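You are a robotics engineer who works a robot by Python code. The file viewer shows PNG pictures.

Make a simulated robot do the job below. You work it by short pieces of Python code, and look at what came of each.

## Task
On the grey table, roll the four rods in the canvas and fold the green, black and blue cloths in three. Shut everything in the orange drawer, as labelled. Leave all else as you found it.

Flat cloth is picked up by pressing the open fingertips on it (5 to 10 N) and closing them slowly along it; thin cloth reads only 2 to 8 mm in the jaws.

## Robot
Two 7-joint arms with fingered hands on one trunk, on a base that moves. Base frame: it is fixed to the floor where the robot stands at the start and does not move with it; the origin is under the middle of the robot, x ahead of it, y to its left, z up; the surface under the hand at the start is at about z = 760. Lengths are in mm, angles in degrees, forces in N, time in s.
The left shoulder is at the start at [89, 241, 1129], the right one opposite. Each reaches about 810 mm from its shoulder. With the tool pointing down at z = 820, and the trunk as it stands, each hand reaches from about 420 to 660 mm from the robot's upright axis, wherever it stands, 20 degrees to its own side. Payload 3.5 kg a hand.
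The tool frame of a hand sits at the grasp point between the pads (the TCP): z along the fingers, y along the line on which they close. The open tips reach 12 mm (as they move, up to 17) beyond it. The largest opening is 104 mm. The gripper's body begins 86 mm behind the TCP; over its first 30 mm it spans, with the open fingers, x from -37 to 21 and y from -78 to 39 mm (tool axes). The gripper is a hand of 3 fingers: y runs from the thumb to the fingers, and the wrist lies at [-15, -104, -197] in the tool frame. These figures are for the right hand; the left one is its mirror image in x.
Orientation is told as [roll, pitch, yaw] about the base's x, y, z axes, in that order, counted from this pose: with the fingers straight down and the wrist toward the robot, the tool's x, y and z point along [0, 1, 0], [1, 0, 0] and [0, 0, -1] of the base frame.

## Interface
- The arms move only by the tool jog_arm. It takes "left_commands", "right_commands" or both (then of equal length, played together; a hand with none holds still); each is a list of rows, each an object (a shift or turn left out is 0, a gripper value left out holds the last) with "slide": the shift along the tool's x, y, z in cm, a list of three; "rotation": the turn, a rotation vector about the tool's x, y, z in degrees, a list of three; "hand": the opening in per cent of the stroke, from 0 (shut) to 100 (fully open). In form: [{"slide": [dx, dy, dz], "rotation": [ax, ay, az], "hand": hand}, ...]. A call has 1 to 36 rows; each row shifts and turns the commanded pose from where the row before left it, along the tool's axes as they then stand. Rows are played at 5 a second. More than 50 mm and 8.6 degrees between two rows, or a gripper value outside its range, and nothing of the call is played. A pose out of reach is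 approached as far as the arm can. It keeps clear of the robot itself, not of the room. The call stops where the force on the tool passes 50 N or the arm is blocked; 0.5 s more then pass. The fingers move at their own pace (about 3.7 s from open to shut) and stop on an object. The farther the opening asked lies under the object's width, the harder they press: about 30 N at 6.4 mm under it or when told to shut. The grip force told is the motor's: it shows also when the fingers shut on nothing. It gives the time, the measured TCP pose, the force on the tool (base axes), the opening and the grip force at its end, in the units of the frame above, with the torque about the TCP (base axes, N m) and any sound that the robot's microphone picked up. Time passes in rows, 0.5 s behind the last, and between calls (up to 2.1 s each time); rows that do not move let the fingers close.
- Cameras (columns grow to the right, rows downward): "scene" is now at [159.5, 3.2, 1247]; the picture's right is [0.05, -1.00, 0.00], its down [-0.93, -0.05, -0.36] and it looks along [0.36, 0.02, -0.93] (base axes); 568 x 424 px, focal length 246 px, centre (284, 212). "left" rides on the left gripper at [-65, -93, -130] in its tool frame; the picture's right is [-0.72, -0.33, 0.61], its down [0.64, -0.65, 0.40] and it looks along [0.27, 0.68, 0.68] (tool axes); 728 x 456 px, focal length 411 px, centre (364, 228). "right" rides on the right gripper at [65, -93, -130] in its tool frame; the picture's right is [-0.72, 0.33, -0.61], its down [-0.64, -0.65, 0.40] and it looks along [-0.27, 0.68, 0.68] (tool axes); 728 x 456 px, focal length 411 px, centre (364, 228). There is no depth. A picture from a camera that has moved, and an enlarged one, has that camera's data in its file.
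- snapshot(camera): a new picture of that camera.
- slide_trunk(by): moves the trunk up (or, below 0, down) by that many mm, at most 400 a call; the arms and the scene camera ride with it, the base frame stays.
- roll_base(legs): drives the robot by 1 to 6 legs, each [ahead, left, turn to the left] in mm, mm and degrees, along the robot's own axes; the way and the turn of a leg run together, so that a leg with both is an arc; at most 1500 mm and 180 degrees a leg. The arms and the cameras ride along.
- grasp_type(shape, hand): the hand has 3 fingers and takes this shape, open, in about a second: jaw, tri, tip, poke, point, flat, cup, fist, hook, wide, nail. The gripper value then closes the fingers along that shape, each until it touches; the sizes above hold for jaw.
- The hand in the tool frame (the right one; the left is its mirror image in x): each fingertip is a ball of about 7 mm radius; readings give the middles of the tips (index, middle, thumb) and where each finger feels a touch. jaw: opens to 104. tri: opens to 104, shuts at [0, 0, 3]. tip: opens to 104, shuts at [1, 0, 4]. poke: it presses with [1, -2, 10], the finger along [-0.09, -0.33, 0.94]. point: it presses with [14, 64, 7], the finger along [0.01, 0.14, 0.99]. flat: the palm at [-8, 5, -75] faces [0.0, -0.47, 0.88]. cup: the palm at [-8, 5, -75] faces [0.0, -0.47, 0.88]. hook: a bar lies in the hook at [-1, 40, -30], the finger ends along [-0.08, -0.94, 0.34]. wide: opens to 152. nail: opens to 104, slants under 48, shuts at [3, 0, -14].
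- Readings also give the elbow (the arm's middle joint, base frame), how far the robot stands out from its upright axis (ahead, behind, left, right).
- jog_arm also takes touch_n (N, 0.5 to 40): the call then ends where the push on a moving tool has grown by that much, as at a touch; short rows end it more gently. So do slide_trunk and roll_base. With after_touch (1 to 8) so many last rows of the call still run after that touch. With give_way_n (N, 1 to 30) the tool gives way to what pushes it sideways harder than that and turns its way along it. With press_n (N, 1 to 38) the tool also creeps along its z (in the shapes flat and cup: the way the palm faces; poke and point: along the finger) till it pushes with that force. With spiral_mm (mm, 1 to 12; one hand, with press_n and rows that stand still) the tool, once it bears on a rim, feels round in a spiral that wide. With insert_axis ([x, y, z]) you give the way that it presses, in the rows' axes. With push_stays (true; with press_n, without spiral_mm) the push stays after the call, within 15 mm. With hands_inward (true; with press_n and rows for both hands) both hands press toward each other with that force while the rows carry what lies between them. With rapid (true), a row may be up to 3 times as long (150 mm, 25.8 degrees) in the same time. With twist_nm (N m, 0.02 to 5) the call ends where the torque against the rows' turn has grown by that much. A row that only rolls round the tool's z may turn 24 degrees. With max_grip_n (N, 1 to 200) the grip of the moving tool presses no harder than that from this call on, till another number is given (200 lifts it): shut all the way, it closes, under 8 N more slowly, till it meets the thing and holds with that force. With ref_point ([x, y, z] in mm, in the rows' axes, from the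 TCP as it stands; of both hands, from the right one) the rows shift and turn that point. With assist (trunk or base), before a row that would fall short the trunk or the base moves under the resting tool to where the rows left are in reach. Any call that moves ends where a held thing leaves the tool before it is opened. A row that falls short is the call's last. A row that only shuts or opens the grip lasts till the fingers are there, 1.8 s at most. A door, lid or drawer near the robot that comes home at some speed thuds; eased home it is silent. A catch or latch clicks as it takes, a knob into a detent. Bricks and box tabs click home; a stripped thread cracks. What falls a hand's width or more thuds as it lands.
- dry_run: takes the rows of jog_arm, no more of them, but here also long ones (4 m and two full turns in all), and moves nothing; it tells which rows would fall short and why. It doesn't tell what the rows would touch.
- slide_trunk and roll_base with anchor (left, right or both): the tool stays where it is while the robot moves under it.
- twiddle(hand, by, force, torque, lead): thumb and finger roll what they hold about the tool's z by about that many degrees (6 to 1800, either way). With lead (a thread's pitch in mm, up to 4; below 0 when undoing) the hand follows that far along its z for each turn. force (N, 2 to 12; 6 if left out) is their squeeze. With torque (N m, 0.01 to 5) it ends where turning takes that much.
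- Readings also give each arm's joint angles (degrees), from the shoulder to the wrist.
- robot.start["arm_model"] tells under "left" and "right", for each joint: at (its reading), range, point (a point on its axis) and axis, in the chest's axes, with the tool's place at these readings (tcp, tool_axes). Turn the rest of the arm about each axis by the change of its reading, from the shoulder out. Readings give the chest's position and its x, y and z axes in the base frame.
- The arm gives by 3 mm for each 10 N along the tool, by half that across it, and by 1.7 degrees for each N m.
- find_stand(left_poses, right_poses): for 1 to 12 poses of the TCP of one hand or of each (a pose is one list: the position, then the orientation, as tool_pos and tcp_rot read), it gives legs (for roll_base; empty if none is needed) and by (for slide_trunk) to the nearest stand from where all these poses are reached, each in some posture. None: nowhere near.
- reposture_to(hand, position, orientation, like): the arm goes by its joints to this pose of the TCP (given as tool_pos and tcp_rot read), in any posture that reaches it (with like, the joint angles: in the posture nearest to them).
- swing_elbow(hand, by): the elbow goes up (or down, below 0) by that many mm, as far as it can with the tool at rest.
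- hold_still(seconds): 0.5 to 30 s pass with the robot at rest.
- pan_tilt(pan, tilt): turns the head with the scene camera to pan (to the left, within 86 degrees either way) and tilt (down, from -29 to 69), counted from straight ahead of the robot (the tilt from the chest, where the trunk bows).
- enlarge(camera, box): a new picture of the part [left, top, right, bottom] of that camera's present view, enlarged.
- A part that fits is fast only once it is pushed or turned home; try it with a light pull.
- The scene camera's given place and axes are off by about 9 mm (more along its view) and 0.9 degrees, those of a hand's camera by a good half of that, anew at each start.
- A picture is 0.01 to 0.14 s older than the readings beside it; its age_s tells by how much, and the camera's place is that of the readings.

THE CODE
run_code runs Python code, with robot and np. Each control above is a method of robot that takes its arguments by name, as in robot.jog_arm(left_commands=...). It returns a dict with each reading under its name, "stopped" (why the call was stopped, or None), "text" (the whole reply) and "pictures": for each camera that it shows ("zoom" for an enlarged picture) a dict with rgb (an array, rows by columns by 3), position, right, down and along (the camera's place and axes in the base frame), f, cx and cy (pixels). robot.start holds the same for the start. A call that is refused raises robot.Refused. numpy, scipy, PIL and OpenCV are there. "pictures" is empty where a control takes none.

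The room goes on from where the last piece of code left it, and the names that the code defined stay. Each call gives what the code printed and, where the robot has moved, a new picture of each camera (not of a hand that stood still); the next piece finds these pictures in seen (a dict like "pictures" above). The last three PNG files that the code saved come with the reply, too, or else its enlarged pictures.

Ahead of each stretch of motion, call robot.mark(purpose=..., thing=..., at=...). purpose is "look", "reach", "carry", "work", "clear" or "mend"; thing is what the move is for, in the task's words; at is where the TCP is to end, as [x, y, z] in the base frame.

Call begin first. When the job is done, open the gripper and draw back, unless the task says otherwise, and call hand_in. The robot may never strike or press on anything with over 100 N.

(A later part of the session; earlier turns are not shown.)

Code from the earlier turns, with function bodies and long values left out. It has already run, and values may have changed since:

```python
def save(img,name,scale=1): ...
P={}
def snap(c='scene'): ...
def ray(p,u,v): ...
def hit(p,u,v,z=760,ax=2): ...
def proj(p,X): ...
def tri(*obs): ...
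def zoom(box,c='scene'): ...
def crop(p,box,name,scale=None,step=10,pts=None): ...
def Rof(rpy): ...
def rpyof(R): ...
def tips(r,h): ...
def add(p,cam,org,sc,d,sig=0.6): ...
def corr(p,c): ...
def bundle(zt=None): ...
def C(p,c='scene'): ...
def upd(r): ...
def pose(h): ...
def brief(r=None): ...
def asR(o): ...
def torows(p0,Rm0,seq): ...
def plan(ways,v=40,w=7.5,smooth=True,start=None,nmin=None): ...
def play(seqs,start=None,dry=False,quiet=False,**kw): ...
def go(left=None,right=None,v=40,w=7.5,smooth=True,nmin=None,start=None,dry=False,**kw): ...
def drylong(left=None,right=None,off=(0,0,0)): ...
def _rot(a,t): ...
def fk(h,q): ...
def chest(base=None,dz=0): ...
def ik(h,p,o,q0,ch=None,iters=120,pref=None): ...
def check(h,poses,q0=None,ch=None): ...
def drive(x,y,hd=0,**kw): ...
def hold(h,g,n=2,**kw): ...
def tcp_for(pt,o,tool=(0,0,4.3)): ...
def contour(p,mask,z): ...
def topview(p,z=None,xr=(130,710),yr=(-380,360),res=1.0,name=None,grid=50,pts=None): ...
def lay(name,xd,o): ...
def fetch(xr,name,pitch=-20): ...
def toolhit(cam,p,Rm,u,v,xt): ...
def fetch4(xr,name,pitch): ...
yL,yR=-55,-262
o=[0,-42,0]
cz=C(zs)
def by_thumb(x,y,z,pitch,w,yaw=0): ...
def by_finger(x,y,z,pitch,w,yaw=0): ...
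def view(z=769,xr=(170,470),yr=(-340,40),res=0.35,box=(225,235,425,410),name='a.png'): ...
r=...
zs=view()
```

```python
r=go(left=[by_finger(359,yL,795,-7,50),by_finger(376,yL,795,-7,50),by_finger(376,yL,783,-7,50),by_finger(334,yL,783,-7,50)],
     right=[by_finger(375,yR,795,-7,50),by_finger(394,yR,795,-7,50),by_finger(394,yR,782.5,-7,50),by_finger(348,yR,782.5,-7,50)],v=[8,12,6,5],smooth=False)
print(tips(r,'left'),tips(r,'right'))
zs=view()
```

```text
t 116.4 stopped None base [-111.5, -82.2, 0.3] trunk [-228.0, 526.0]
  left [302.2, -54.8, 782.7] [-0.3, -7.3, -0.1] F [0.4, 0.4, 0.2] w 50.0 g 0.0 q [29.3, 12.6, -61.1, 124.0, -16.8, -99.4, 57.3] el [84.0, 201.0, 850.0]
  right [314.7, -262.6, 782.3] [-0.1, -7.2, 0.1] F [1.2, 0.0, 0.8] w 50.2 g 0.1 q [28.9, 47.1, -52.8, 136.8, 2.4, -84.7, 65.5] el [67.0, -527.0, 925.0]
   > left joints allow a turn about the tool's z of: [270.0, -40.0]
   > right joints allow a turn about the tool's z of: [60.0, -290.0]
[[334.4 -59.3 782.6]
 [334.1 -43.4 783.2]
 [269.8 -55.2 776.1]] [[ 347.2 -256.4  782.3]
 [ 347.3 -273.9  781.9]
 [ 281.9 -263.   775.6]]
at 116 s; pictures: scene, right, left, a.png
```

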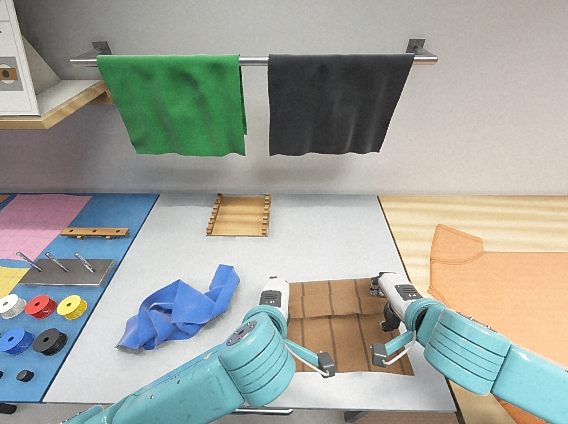

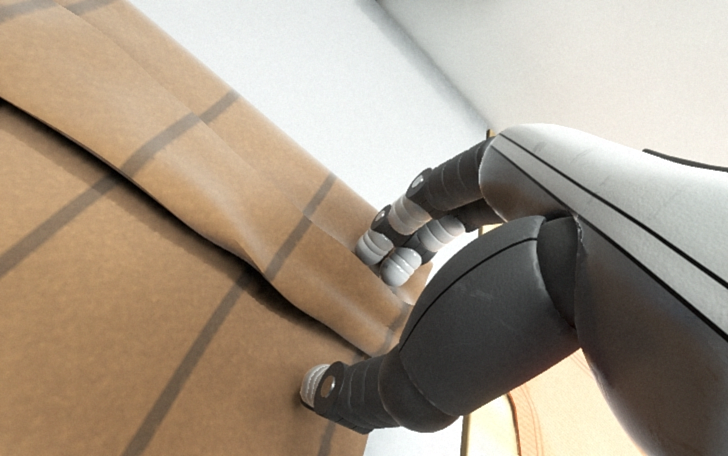

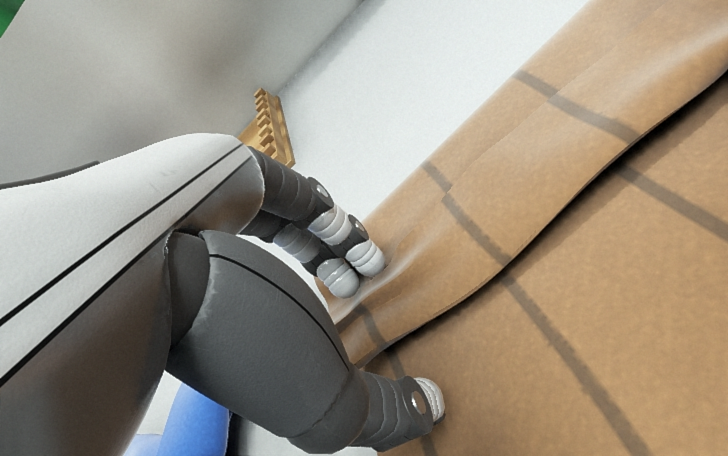

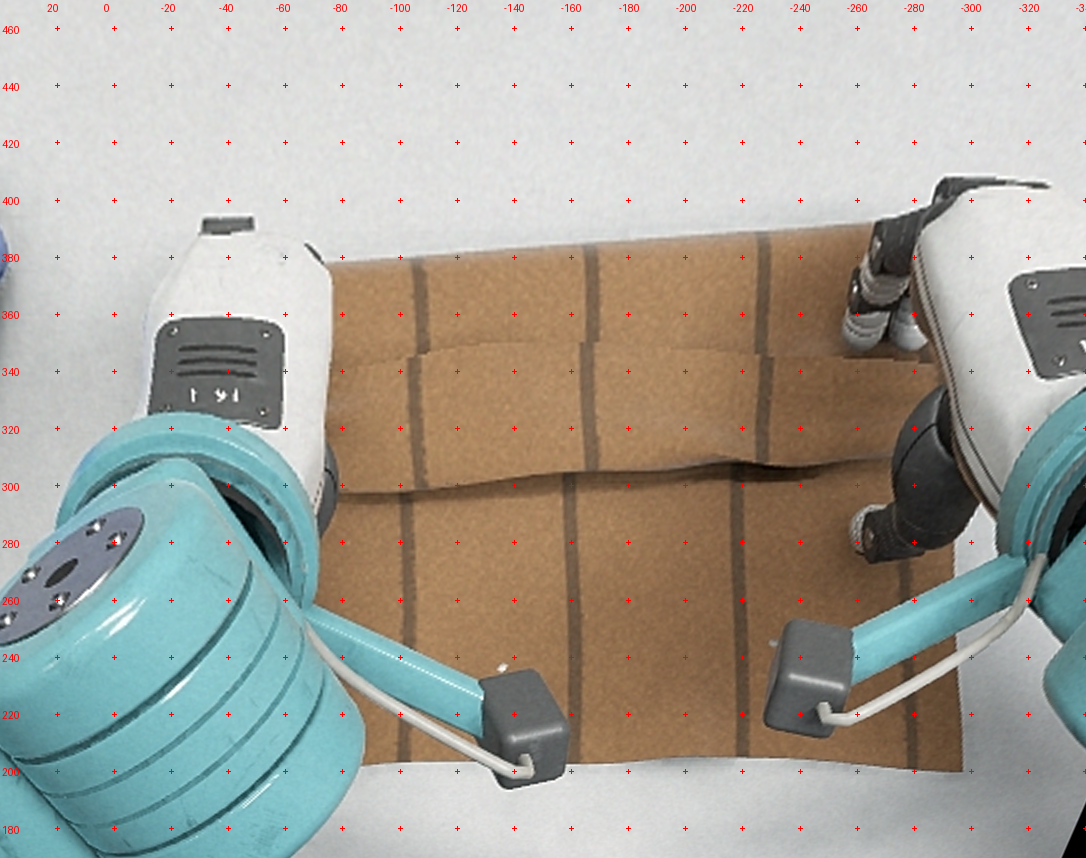

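```python
robot.mark(purpose='work',thing='tuck the canvas round the rods',at=[350,yL,773])
r=go(left=[by_finger(338,yL,797,-3,60),by_finger(380,yL,795,1.5,84),by_finger(380,yL,768,1.5,84)],
     right=[by_finger(352,yR,797,-3,60),by_finger(397,yR,795,1.5,84),by_finger(397,yR,768,1.5,84)],v=[8,12,7],nmin=[2,5,1],smooth=False,max_grip_n=6)
print(tips(r,'left'),tips(r,'right'))
```

```text
t 119.0 stopped None base [-111.5, -82.2, 0.3] trunk [-228.0, 526.0]
  left [330.7, -55.4, 773.1] [0.1, 1.6, 0.1] F [0.4, 0.1, 0.4] w 81.9 g 0.0 q [32.8, 8.2, -52.9, 115.3, -6.0, -100.4, 51.7] el [105.0, 180.0, 857.0]
  right [348.1, -261.8, 772.8] [0.2, 1.4, 0.1] F [0.5, 0.2, 1.1] w 86.5 g 0.0 q [36.7, 42.9, -50.1, 126.2, 17.4, -85.5, 59.5] el [101.0, -511.0, 926.0]
   > left_touch: [-, [6.8, 49.8, 11.9], -]
   > right_touch: [-, [-9.6, 49.7, 11.3], -]
   > left joints allow a turn about the tool's z of: [240.0, -30.0]
   > right joints allow a turn about the tool's z of: [40.0, -230.0]
[[379.6 -61.3 767.6]
 [379.5 -44.5 768.3]
 [280.8 -56.  771.9]] [[ 397.8 -255.   767.5]
 [ 397.4 -272.4  767.7]
 [ 298.3 -263.1  771.1]]
at 119 s; pictures: scene, right, left
```

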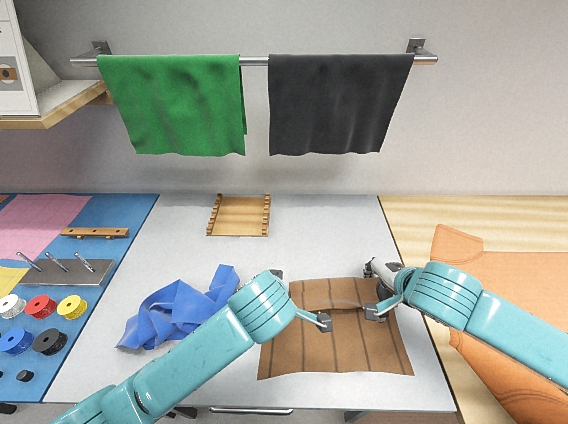

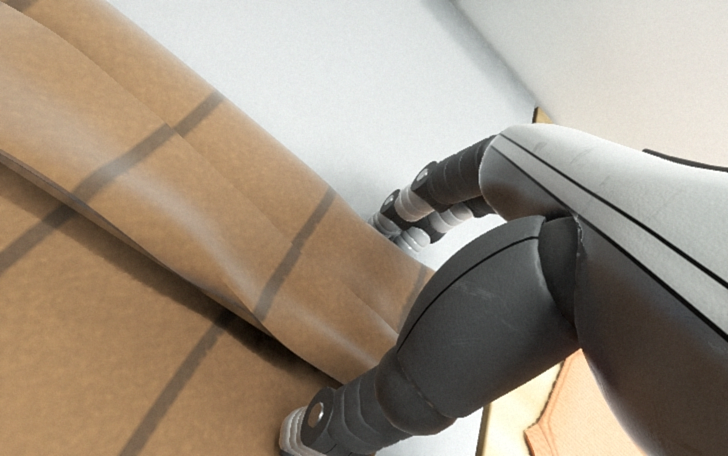

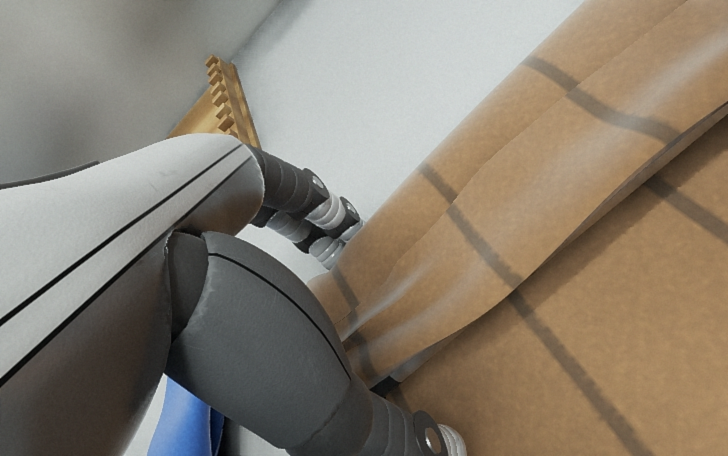

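```python
P['l12']=seen['left'];P['r12']=seen['right']
cl=C(P['l12'],'left');cr=C(P['r12'],'right')
crop(P['l12'],(330,120,728,440),'b.png',scale=3,step=20)
crop(P['r12'],(0,130,400,440),'c.png',scale=3,step=20)
zs=zoom([280,265,390,335]);save(zs['rgb'],'a.png',2);cz=C(zs)
```

```text
b.png (330, 120, 728, 440) scale 3
c.png (0, 130, 400, 440) scale 3
at 119 s; pictures: b.png, c.png, a.png
```

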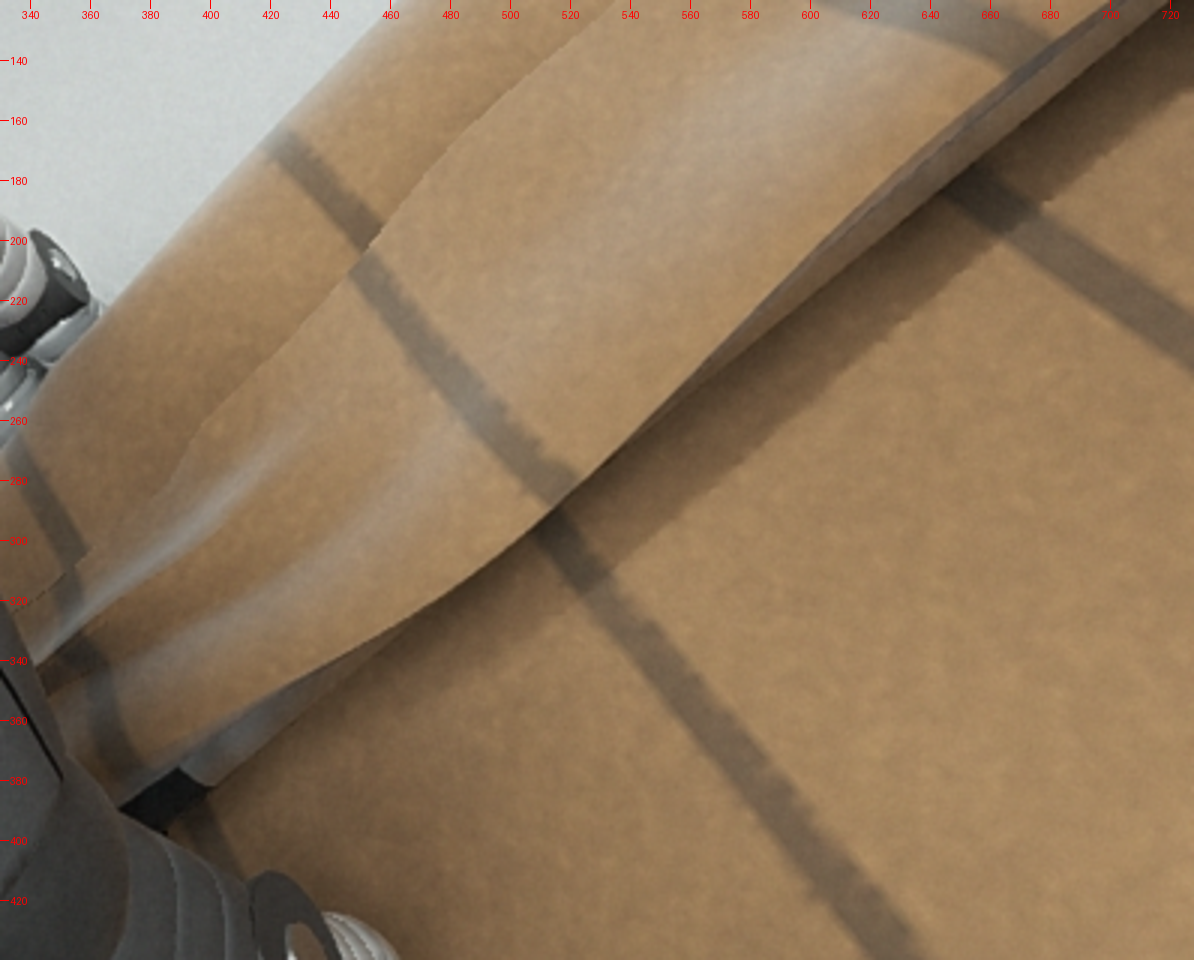

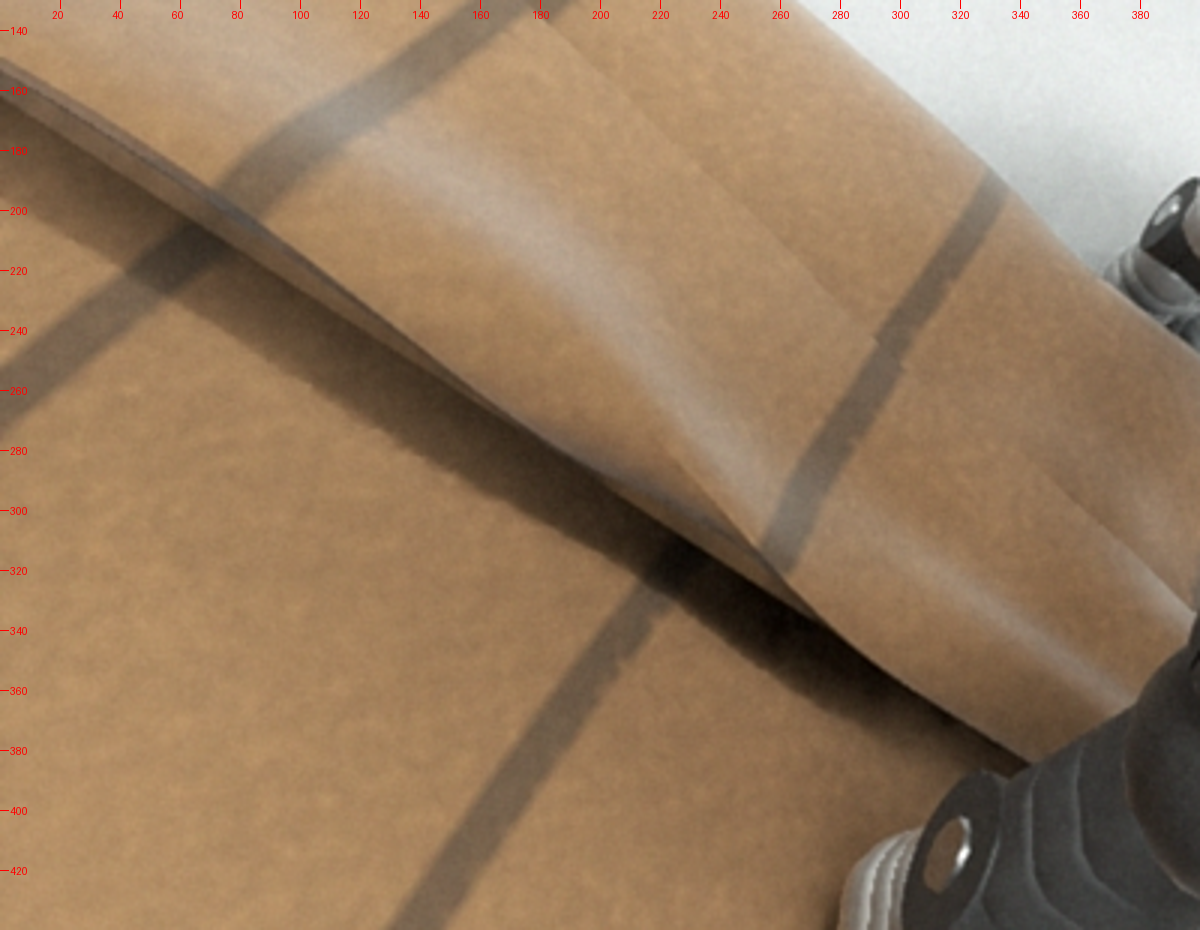

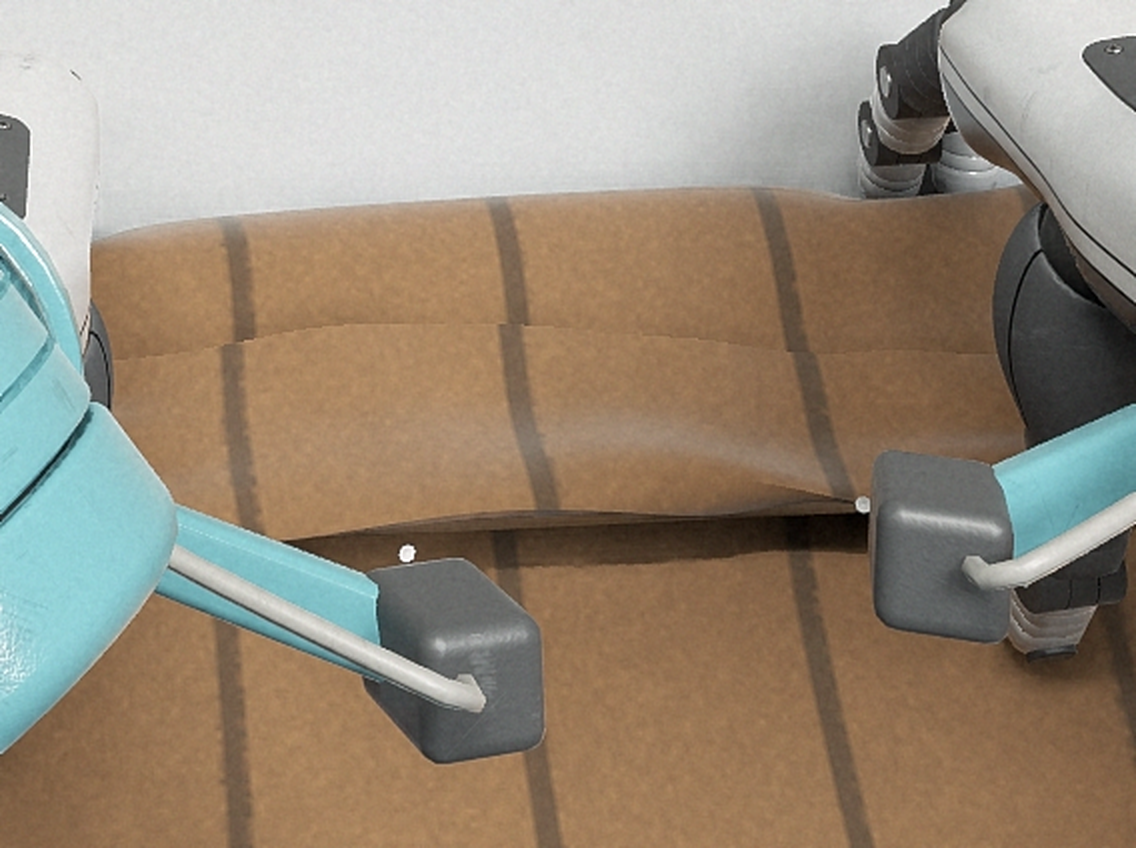

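```python
print('crest stripe3',tri((cl,330+1032/3,120+62/3),(cr,235/3,130+208/3),(cz,545/2,510/2)))
print('edge stripe3',tri((cr,178,131),(cz,512/2,324/2)))
print('crest stripe2',tri((cl,330+562/3,120+497/3),(cz,250/2,543/2)))
print('crest stripe4',tri((cr,775/3,130+565/3),(cz,838/2,497/2)))
print('edge stripe2',tri((cl,330+360/3,120+262/3),(cz,232/2,344/2)))
print('edge stripe4',tri((cr,888/3,130+352/3),(cz,797/2,351/2)))
print('rod lower silhouette L',hit(cl,330+215/3,120+785/3,766),hit(cl,330+950/3,120+185/3,766),'R',hit(cr,700/3,130+540/3,766),hit(cr,0,163,766))
print('crest near L thumb',hit(cl,330+150/3,120+785/3,778),'near R thumb',hit(cr,1030/3,130+762/3,778))
```

```text
crest stripe3 (array([ 312.7, -165.7,  782.4]), [array([0.8, 0.6]), array([ 1.8, -2. ]), array([0.2, 1.2])])
edge stripe3 (array([ 357.7, -165.6,  773.7]), [array([-0.6,  0.2]), array([ 0.2, -0.5])])
crest stripe2 (array([ 306.4, -106.8,  781.8]), [array([0.1, 0.1]), array([ 0. , -0.2])])
crest stripe4 (array([ 325.9, -231.1,  760.2]), [array([ 0.8, -0.7]), array([-0.1,  1. ])])
edge stripe2 (array([ 349.6, -104.9,  778.8]), [array([ 0.2, -0.7]), array([-0.5,  0.4])])
edge stripe4 (array([ 352.7, -225.5,  772. ]), [array([-0.1,  0. ]), array([ 0.1, -0. ])])
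rod lower silhouette L [310.3 -48.9 766. ] [ 315.9 -157.4  766. ] R [ 319.8 -220.5  766. ] [ 314.1 -141.2  766. ]
crest near L thumb [309.8 -46.9 778. ] near R thumb [ 316.5 -265.1  778. ]
at 119 s; pictures: none, as the robot has not moved
```

```python
r=go(left=[by_finger(381,yL,794,-2,72),by_finger(361,yL,794,-3,72),by_finger(361,yL,782,-3,72),by_finger(325,yL,782,-3,72),by_finger(327,yL,800,-3,72)],
     right=[by_finger(398,yR,794,-2,72),by_finger(375,yR,794,-3,72),by_finger(375,yR,782,-3,72),by_finger(339,yR,782,-3,72),by_finger(341,yR,800,-3,72)],v=[10,12,6,5,9],smooth=False)
print(tips(r,'left'),tips(r,'right'))
zs=zoom([270,280,400,360]);save(zs['rgb'],'b.png',2);cz=C(zs)
topview(cz,z=778,xr=(240,420),yr=(-320,0),res=0.3,name='a.png',grid=20)
```

```text
t 122.7 stopped None base [-111.5, -82.2, 0.3] trunk [-228.0, 526.0]
  left [283.2, -54.6, 801.4] [-0.1, -2.9, 0.1] F [-0.2, 0.2, -0.6] w 70.5 g 0.1 q [29.1, 9.5, -58.8, 127.7, -14.3, -107.5, 53.7] el [85.0, 185.0, 849.0]
  right [297.3, -262.2, 801.3] [-0.2, -2.9, 0.2] F [0.1, 0.0, -0.4] w 73.9 g 0.1 q [31.8, 47.3, -51.5, 140.9, 10.0, -91.8, 64.8] el [77.0, -528.0, 930.0]
   > left joints allow a turn about the tool's z of: [270.0, -20.0]
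   > right joints allow a turn about the tool's z of: [50.0, -270.0]
[[325.6 -59.8 800. ]
 [326.4 -42.  799.9]
 [239.3 -54.5 796.4]] [[ 340.9 -256.7  799.7]
 [ 340.1 -272.9  799.2]
 [ 253.8 -262.   796.8]]
at 123 s; pictures: scene, right, left, b.png, a.png
```

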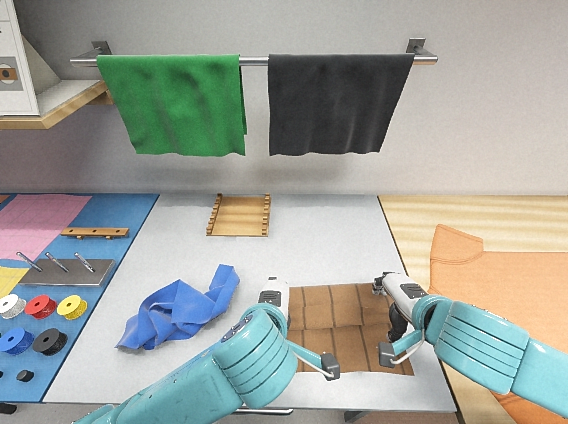

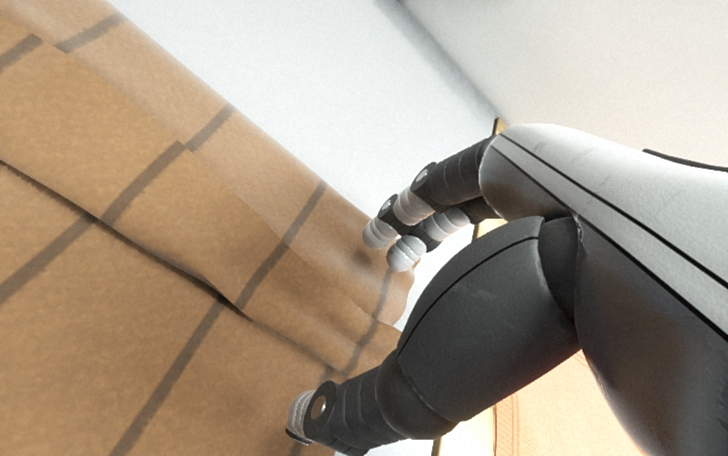

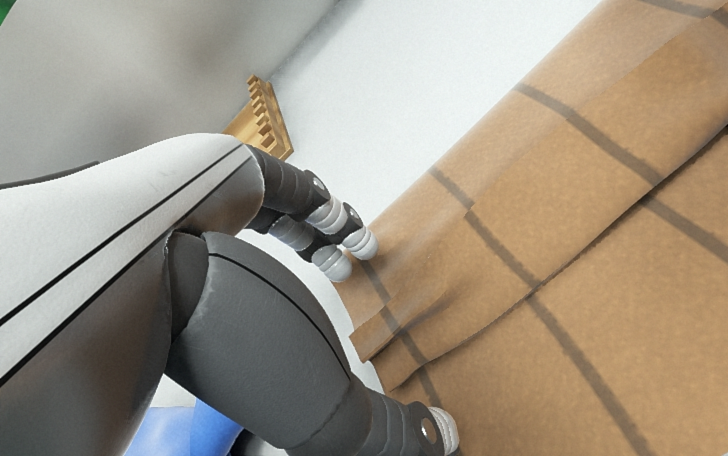

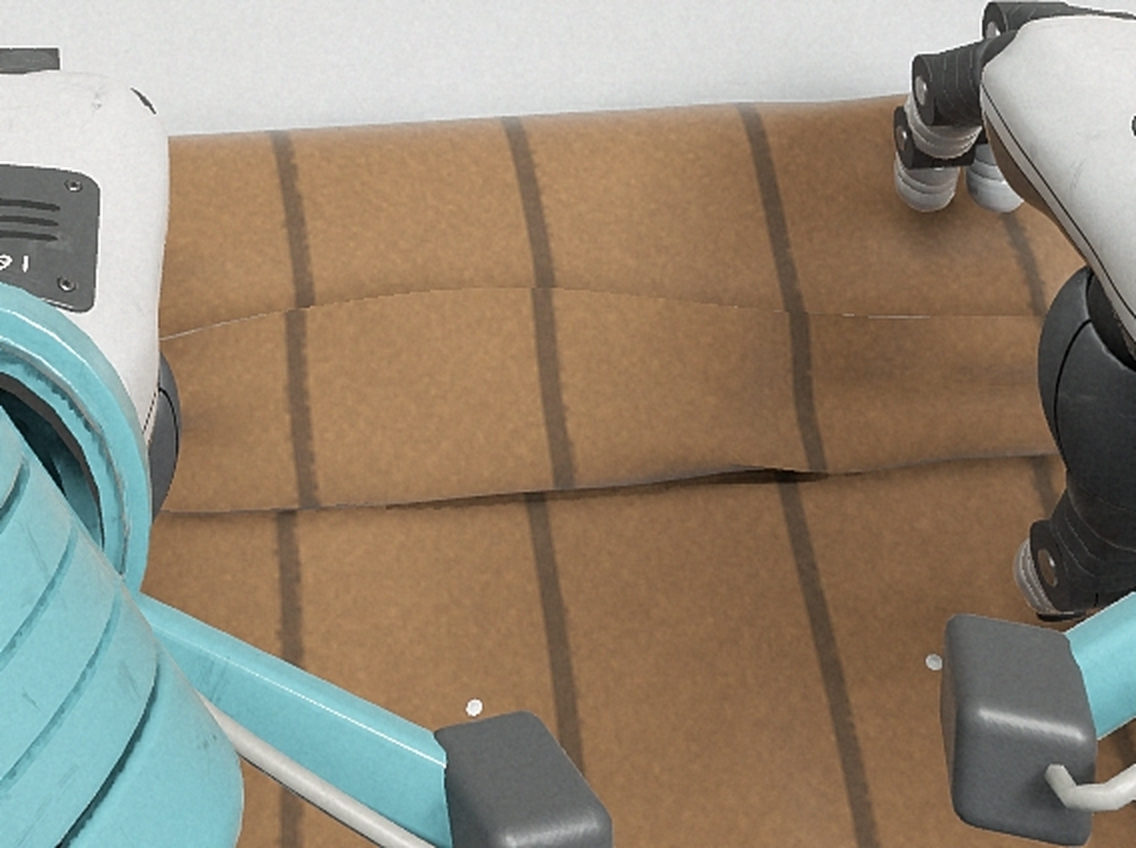

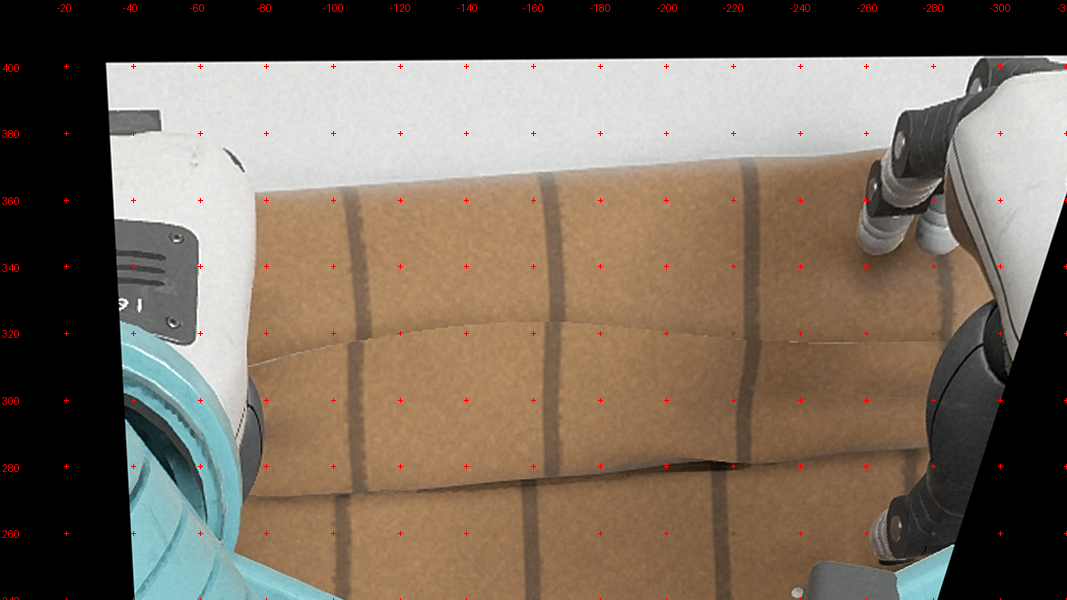

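```python
def by_tips(fx,fz,tx,tz,y,yaw=0):
    d=np.hypot(fx-tx,fz-tz);w=d-15.0;pitch=-np.degrees(np.arctan2(fz-tz,fx-tx))-np.degrees(0.6/d)*1
    o=[0,pitch,yaw];mid=np.array([(fx+tx)/2,y,(fz+tz)/2]);return (mid-Rof(o)@[0,-0.3,3.5],o,w)
L=[by_tips(374,796,269,797,yL),by_tips(374,769.8,269,771.3,yL)]
Rr=[by_tips(388,796,284,797,yR),by_tips(388,769.8,284,771.3,yR)]
r=go(left=L,right=Rr,v=[12,7],nmin=[4,1],smooth=False,max_grip_n=6,quiet=True)
print(tips(r,'left'),tips(r,'right'),r.get('left_touch'),r.get('right_touch'))
def sweep(a,b,n,y):
    return [by_tips(*(np.array(a)+(np.array(b)-np.array(a))*k/n),y) for k in range(1,n+1)]
def asseq(w): return [(np.array(p,float),asR(o),g) for p,o,g in w]
r=play({'left':asseq(sweep((374,769.8,269,771.3),(369,769.8,292,771),8,yL)),'right':asseq(sweep((388,769.8,284,771.3),(383,769.8,306,771),8,yR))})
print(tips(r,'left'),tips(r,'right'))
zs=zoom([270,280,400,360])
```

```text
[[374.2 -60.5 769.7]
 [373.5 -44.1 769.4]
 [268.9 -55.3 771.3]] [[ 389.2 -256.3  770.4]
 [ 388.2 -272.9  770.4]
 [ 284.2 -262.   771.1]] None None
t 126.7 stopped None base [-111.5, -82.2, 0.3] trunk [-228.0, 526.0]
  left [330.6, -55.1, 774.0] [0.0, 0.1, 0.0] F [-0.5, 0.1, 0.1] w 59.9 g 3.3 q [32.3, 8.7, -53.4, 116.1, -7.5, -99.7, 52.0] el [103.0, 182.0, 855.0]
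  right [345.4, -261.8, 773.8] [0.1, 0.7, -0.2] F [-0.2, 0.0, 0.3] w 59.1 g 1.5 q [35.7, 42.8, -49.8, 127.2, 15.9, -86.0, 59.7] el [97.0, -510.0, 923.0]
   > left joints allow a turn about the tool's z of: [240.0, -30.0]
   > right joints allow a turn about the tool's z of: [40.0, -240.0]
[[367.7 -60.9 770.3]
 [367.1 -43.9 769.2]
 [295.8 -54.7 771.9]] [[ 381.6 -256.2  769.7]
 [ 381.7 -272.9  769.5]
 [ 309.4 -260.2  771.3]]
at 127 s; pictures: scene, right, left, 136_zoom.png
```

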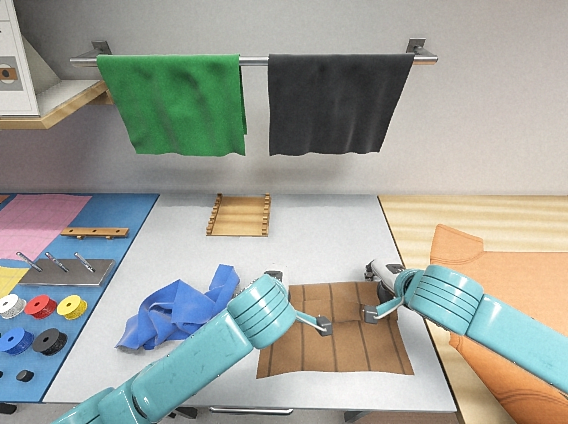

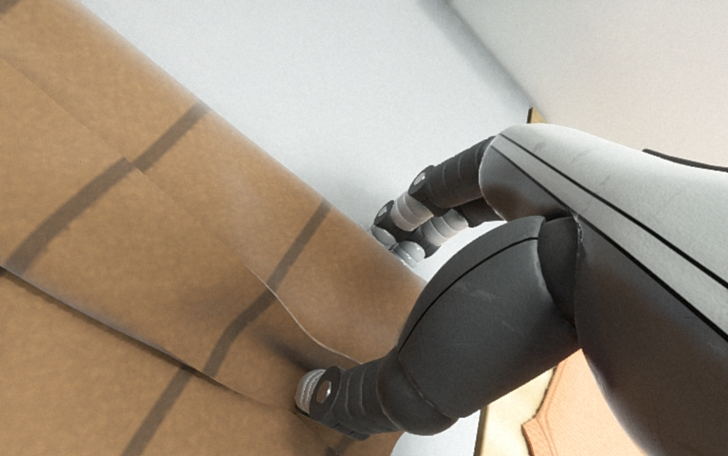

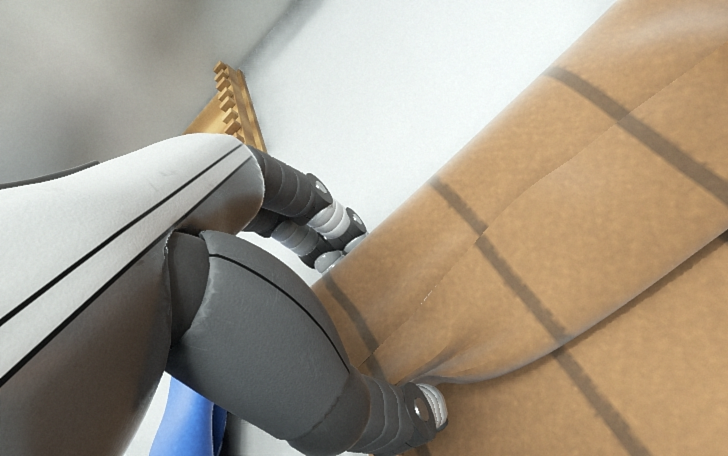

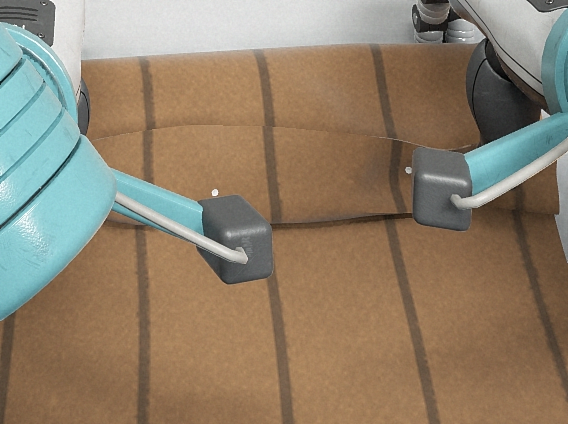

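```python
r=play({'left':asseq(sweep((368,769.8,293,771),(367,769.8,317,771),9,yL)),'right':asseq(sweep((382,769.8,307,771),(381,769.8,331,771),9,yR))})
print(tips(r,'left'),tips(r,'right'))
zs=zoom([250,270,420,390])
```

```text
t 129.0 stopped None base [-111.5, -82.2, 0.3] trunk [-228.0, 526.0]
  left [342.7, -55.5, 774.2] [0.0, 0.7, 0.1] F [-1.3, 0.4, 1.8] w 57.2 g 6.0 q [33.6, 7.9, -52.1, 113.6, -6.0, -98.8, 51.1] el [109.0, 179.0, 859.0]
  right [356.0, -262.5, 773.9] [0.0, 0.8, 0.3] F [-0.8, -0.5, 0.2] w 56.0 g 6.5 q [37.7, 42.7, -50.4, 125.0, 17.4, -84.6, 59.0] el [104.0, -510.0, 928.0]
   > left joints allow a turn about the tool's z of: [240.0, -40.0]
   > right joints allow a turn about the tool's z of: [40.0, -230.0]
[[379.  -61.5 769.6]
 [377.6 -44.5 770.8]
 [307.4 -55.8 771.9]] [[ 390.3 -256.8  768.8]
 [ 392.1 -273.5  769.6]
 [ 319.5 -263.5  771. ]]
at 129 s; pictures: scene, right, left, 139_zoom.png
```

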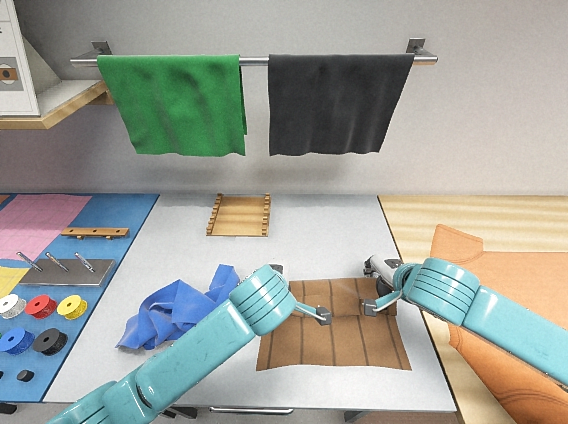

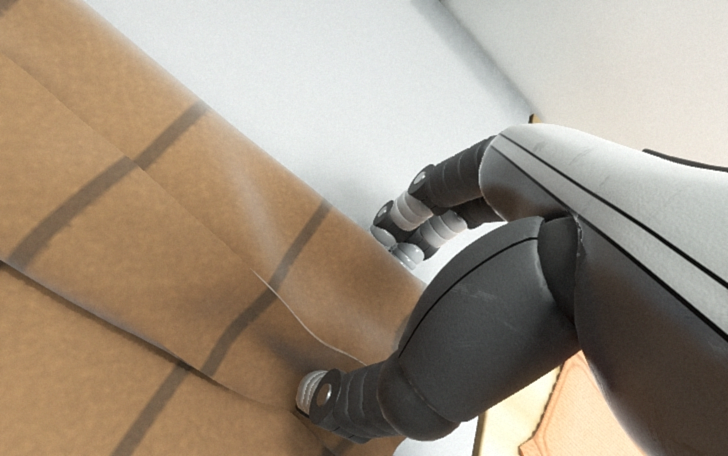

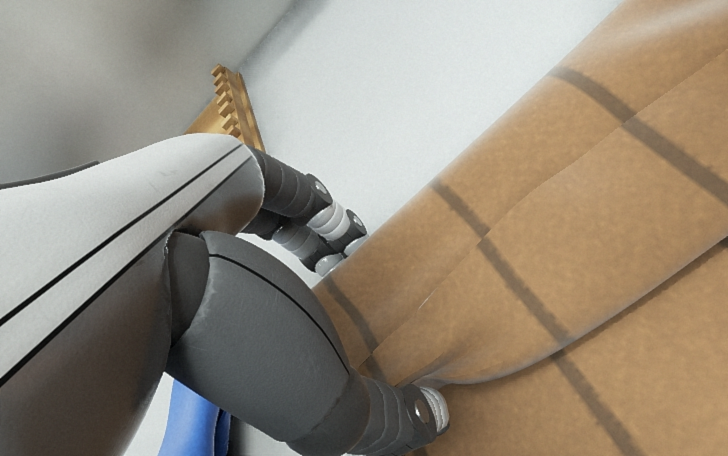

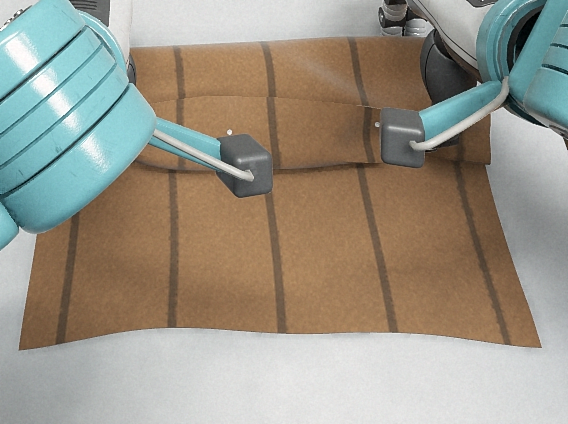

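```python
rows=[{'slide':[0,0,0.07],'hand':33},{},{},{},{},{}]
r=upd(robot.jog_arm(left_commands=rows,right_commands=rows,max_grip_n=12));brief()
print(tips(r,'left'),tips(r,'right'))
zs=zoom([250,270,420,390])
```

```text
t 130.4 stopped None base [-111.5, -82.2, 0.3] trunk [-228.0, 526.0]
  left [342.4, -55.3, 774.0] [0.0, 0.8, 0.1] F [-0.1, 0.3, 2.0] w 55.7 g 12.5 q [33.6, 7.9, -52.1, 113.6, -6.0, -98.8, 51.1] el [109.0, 179.0, 859.0]
  right [355.8, -262.2, 774.2] [0.1, 0.8, 0.4] F [-0.8, -0.2, 2.3] w 55.1 g 12.2 q [37.7, 42.8, -50.4, 125.0, 17.5, -84.5, 59.0] el [104.0, -510.0, 928.0]
   > left_mean force: [-0.4, 0.31, 1.98]
   > right_mean force: [-0.67, -0.33, 2.39]
   > right_touch: [[5.5, 27.8, 3.9], -, [0.4, -28.7, 5.0]]
   > left joints allow a turn about the tool's z of: [240.0, -40.0]
   > right joints allow a turn about the tool's z of: [40.0, -230.0]
[[378.6 -61.3 769.3]
 [377.3 -44.3 770.5]
 [307.1 -55.6 771.8]] [[ 389.8 -257.5  768.9]
 [ 391.9 -273.1  769.9]
 [ 319.9 -262.5  771.1]]
at 130 s; pictures: scene, 142_zoom.png
```

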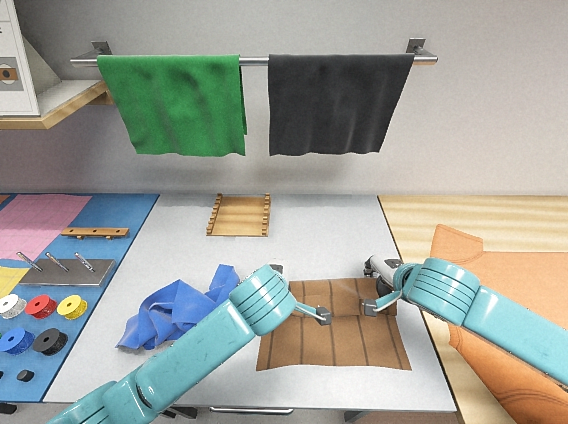

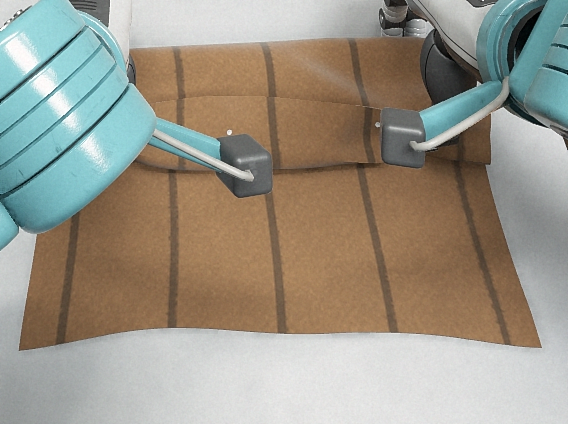

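```python
robot.mark(purpose='mend',thing='doubled margin of the canvas',at=[345,yL,800])
r=go(left=[by_tips(382,772,302,774,yL),by_tips(381,797,303,797,yL),by_tips(366,800,322,800,yL)],right=[by_tips(395,772,315,774,yR),by_tips(394,797,316,797,yR),by_tips(379,800,334,800,yR)],v=[5,9,9],nmin=[2,3,6],smooth=False)
print(tips(r,'left'),tips(r,'right'))
zs=zoom([255,265,415,385]);save(zs['rgb'],'b.png',2);cz=C(zs)
topview(cz,z=778,xr=(240,420),yr=(-320,0),res=0.3,name='a.png',grid=20)
```

```text
t 133.1 stopped None base [-111.5, -82.2, 0.3] trunk [-228.0, 526.0]
  left [344.1, -54.6, 802.0] [0.1, -0.8, -0.4] F [-0.3, -0.1, -0.6] w 27.2 g 0.1 q [36.1, 7.8, -52.1, 117.1, -5.2, -102.8, 50.6] el [121.0, 178.0, 864.0]
  right [357.3, -262.3, 802.5] [0.2, -0.8, -0.1] F [0.2, 0.2, -0.2] w 28.7 g 0.1 q [39.5, 43.0, -48.7, 128.7, 18.7, -88.6, 59.3] el [111.0, -511.0, 933.0]
   > left joints allow a turn about the tool's z of: [240.0, -30.0]
   > right joints allow a turn about the tool's z of: [30.0, -240.0]
[[364.6 -60.3 799. ]
 [365.1 -43.6 798.2]
 [322.4 -54.  798.2]] [[ 377.7 -256.   799. ]
 [ 378.8 -273.6  798.7]
 [ 337.7 -262.7  799.3]]
at 133 s; pictures: scene, right, left, b.png, a.png
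```

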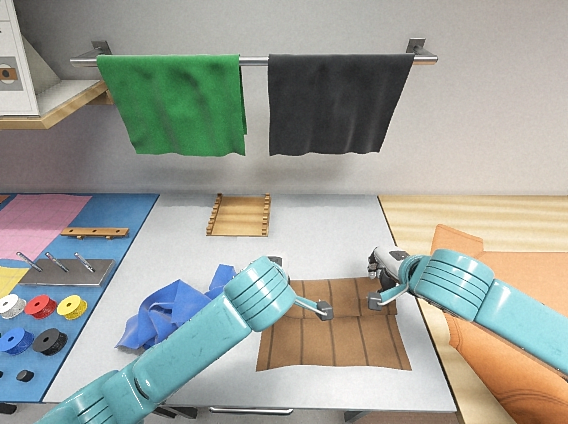

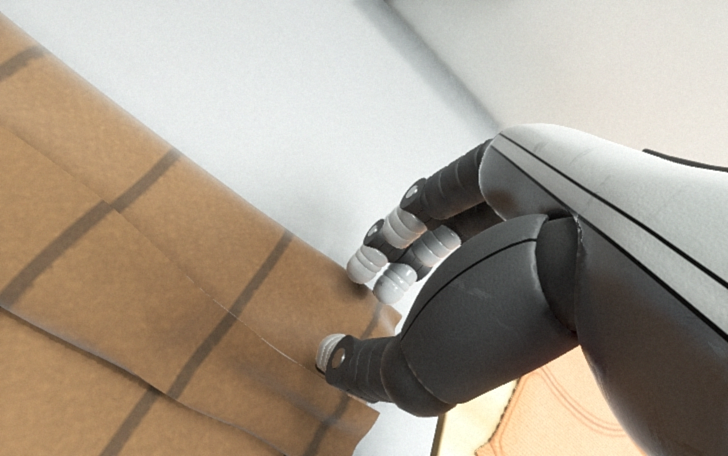

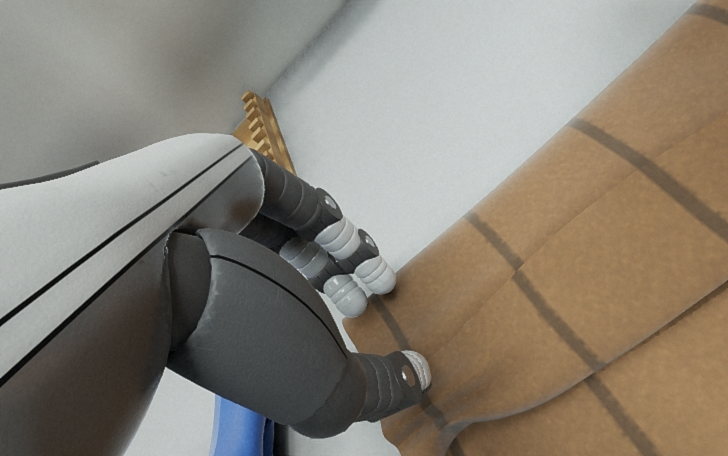

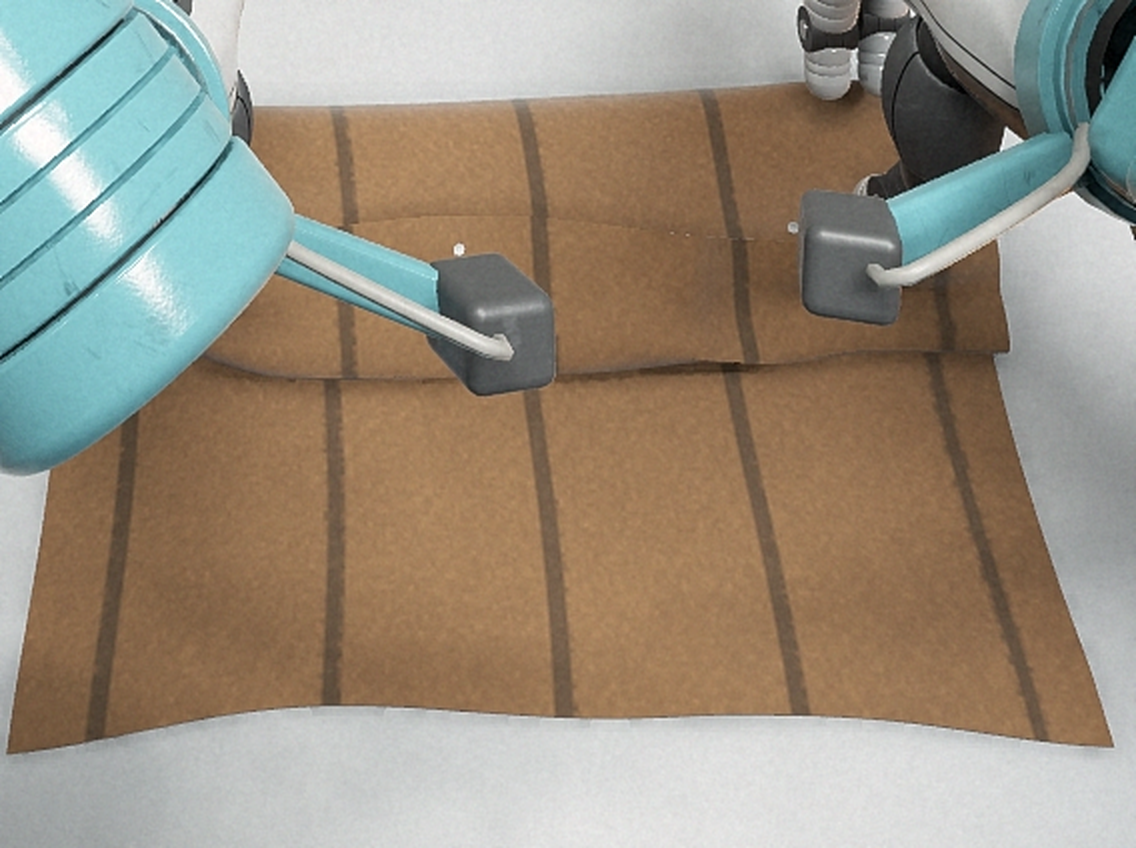

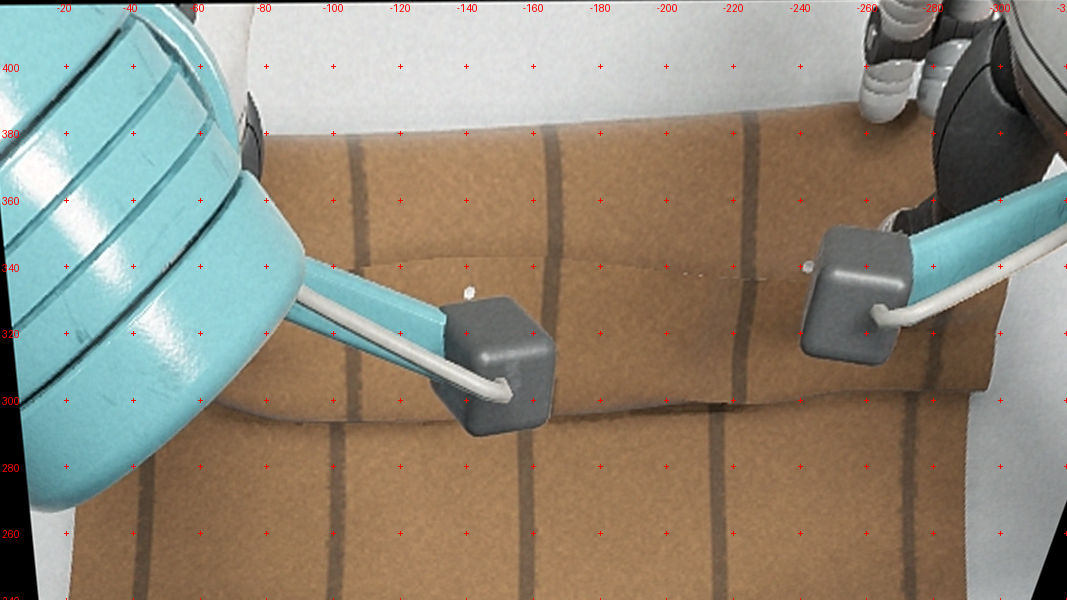

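```python
yL2,yR2=-68,-250
def arc(r1,x0,n_after):
    pts=[]
    for x in np.arange(x0,x0-n_after,-4.0):
        dx=max(0,r1-x);z=768.5+np.sqrt(max(16.0**2-dx**2,0))
        pts.append((x,max(z,771.3)))
    return pts
aL=arc(325,327,48);aR=arc(335.5,330,48)
L=[by_tips(366,797,327,799,yL2),by_tips(366,780.5,*aL[0],yL2)]
Rr=[by_tips(376.5,797,330,799,yR2),by_tips(376.5,780.5,*aR[0],yR2)]
go(left=L,right=Rr,v=[10,5],smooth=False,dry=True)
r=go(left=L,right=Rr,v=[10,5],smooth=False,quiet=True)
print(r['stopped'],r['left_ft_force'],r['right_ft_force'],tips(r,'left'),tips(r,'right'))
stt={'left':(L[-1][0],asR(L[-1][1])),'right':(Rr[-1][0],asR(Rr[-1][1]))}
r=play({'left':asseq([by_tips(366,780.5,*a,yL2) for a in aL[1:]]),'right':asseq([by_tips(376.5,780.5,*a,yR2) for a in aR[1:]])},start=stt)
print(tips(r,'left'),tips(r,'right'))
zs=zoom([255,265,415,385])
```

```text
5 rows: every row is in reach
left fingertips at the last pose, as now bent (base frame): [[368.0, -74.0, 781.0], [368.0, -57.0, 781.0], [325.0, -68.0, 785.0]]
right fingertips at the last pose, as now bent (base frame): [[375.0, -244.0, 780.0], [375.0, -261.0, 780.0], [334.0, -250.0, 783.0]]
None [0.5, 0.4, 4.5] [0.0, -0.4, 4.5] [[365.8 -74.5 782.8]
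 [365.9 -58.1 783.1]
 [327.5 -68.2 787.3]] [[ 376.3 -243.4  782.8]
 [ 375.6 -261.2  782.4]
 [ 331.3 -250.   785.6]]
t 137.3 stopped None base [-111.5, -82.2, 0.3] trunk [-228.0, 526.0]
  left [324.8, -68.4, 779.9] [0.0, -6.8, 0.0] F [0.3, 0.5, -0.2] w 67.8 g 0.1 q [30.8, 8.8, -58.8, 118.0, -16.1, -97.4, 55.4] el [93.0, 181.0, 852.0]
  right [331.1, -249.8, 779.0] [0.0, -6.2, -0.3] F [0.6, 0.4, -0.2] w 78.1 g 0.2 q [32.8, 43.5, -54.2, 132.6, 4.3, -85.7, 64.9] el [84.0, -512.0, 919.0]
   > left joints allow a turn about the tool's z of: [260.0, -40.0]
   > right joints allow a turn about the tool's z of: [60.0, -260.0]
[[366.3 -74.5 781.3]
 [366.6 -56.4 780.8]
 [283.3 -68.  771.6]] [[ 375.  -243.6  779.7]
 [ 376.6 -260.4  779.8]
 [ 283.1 -249.3  771.2]]
at 137 s; pictures: scene, right, left, 150_zoom.png
```

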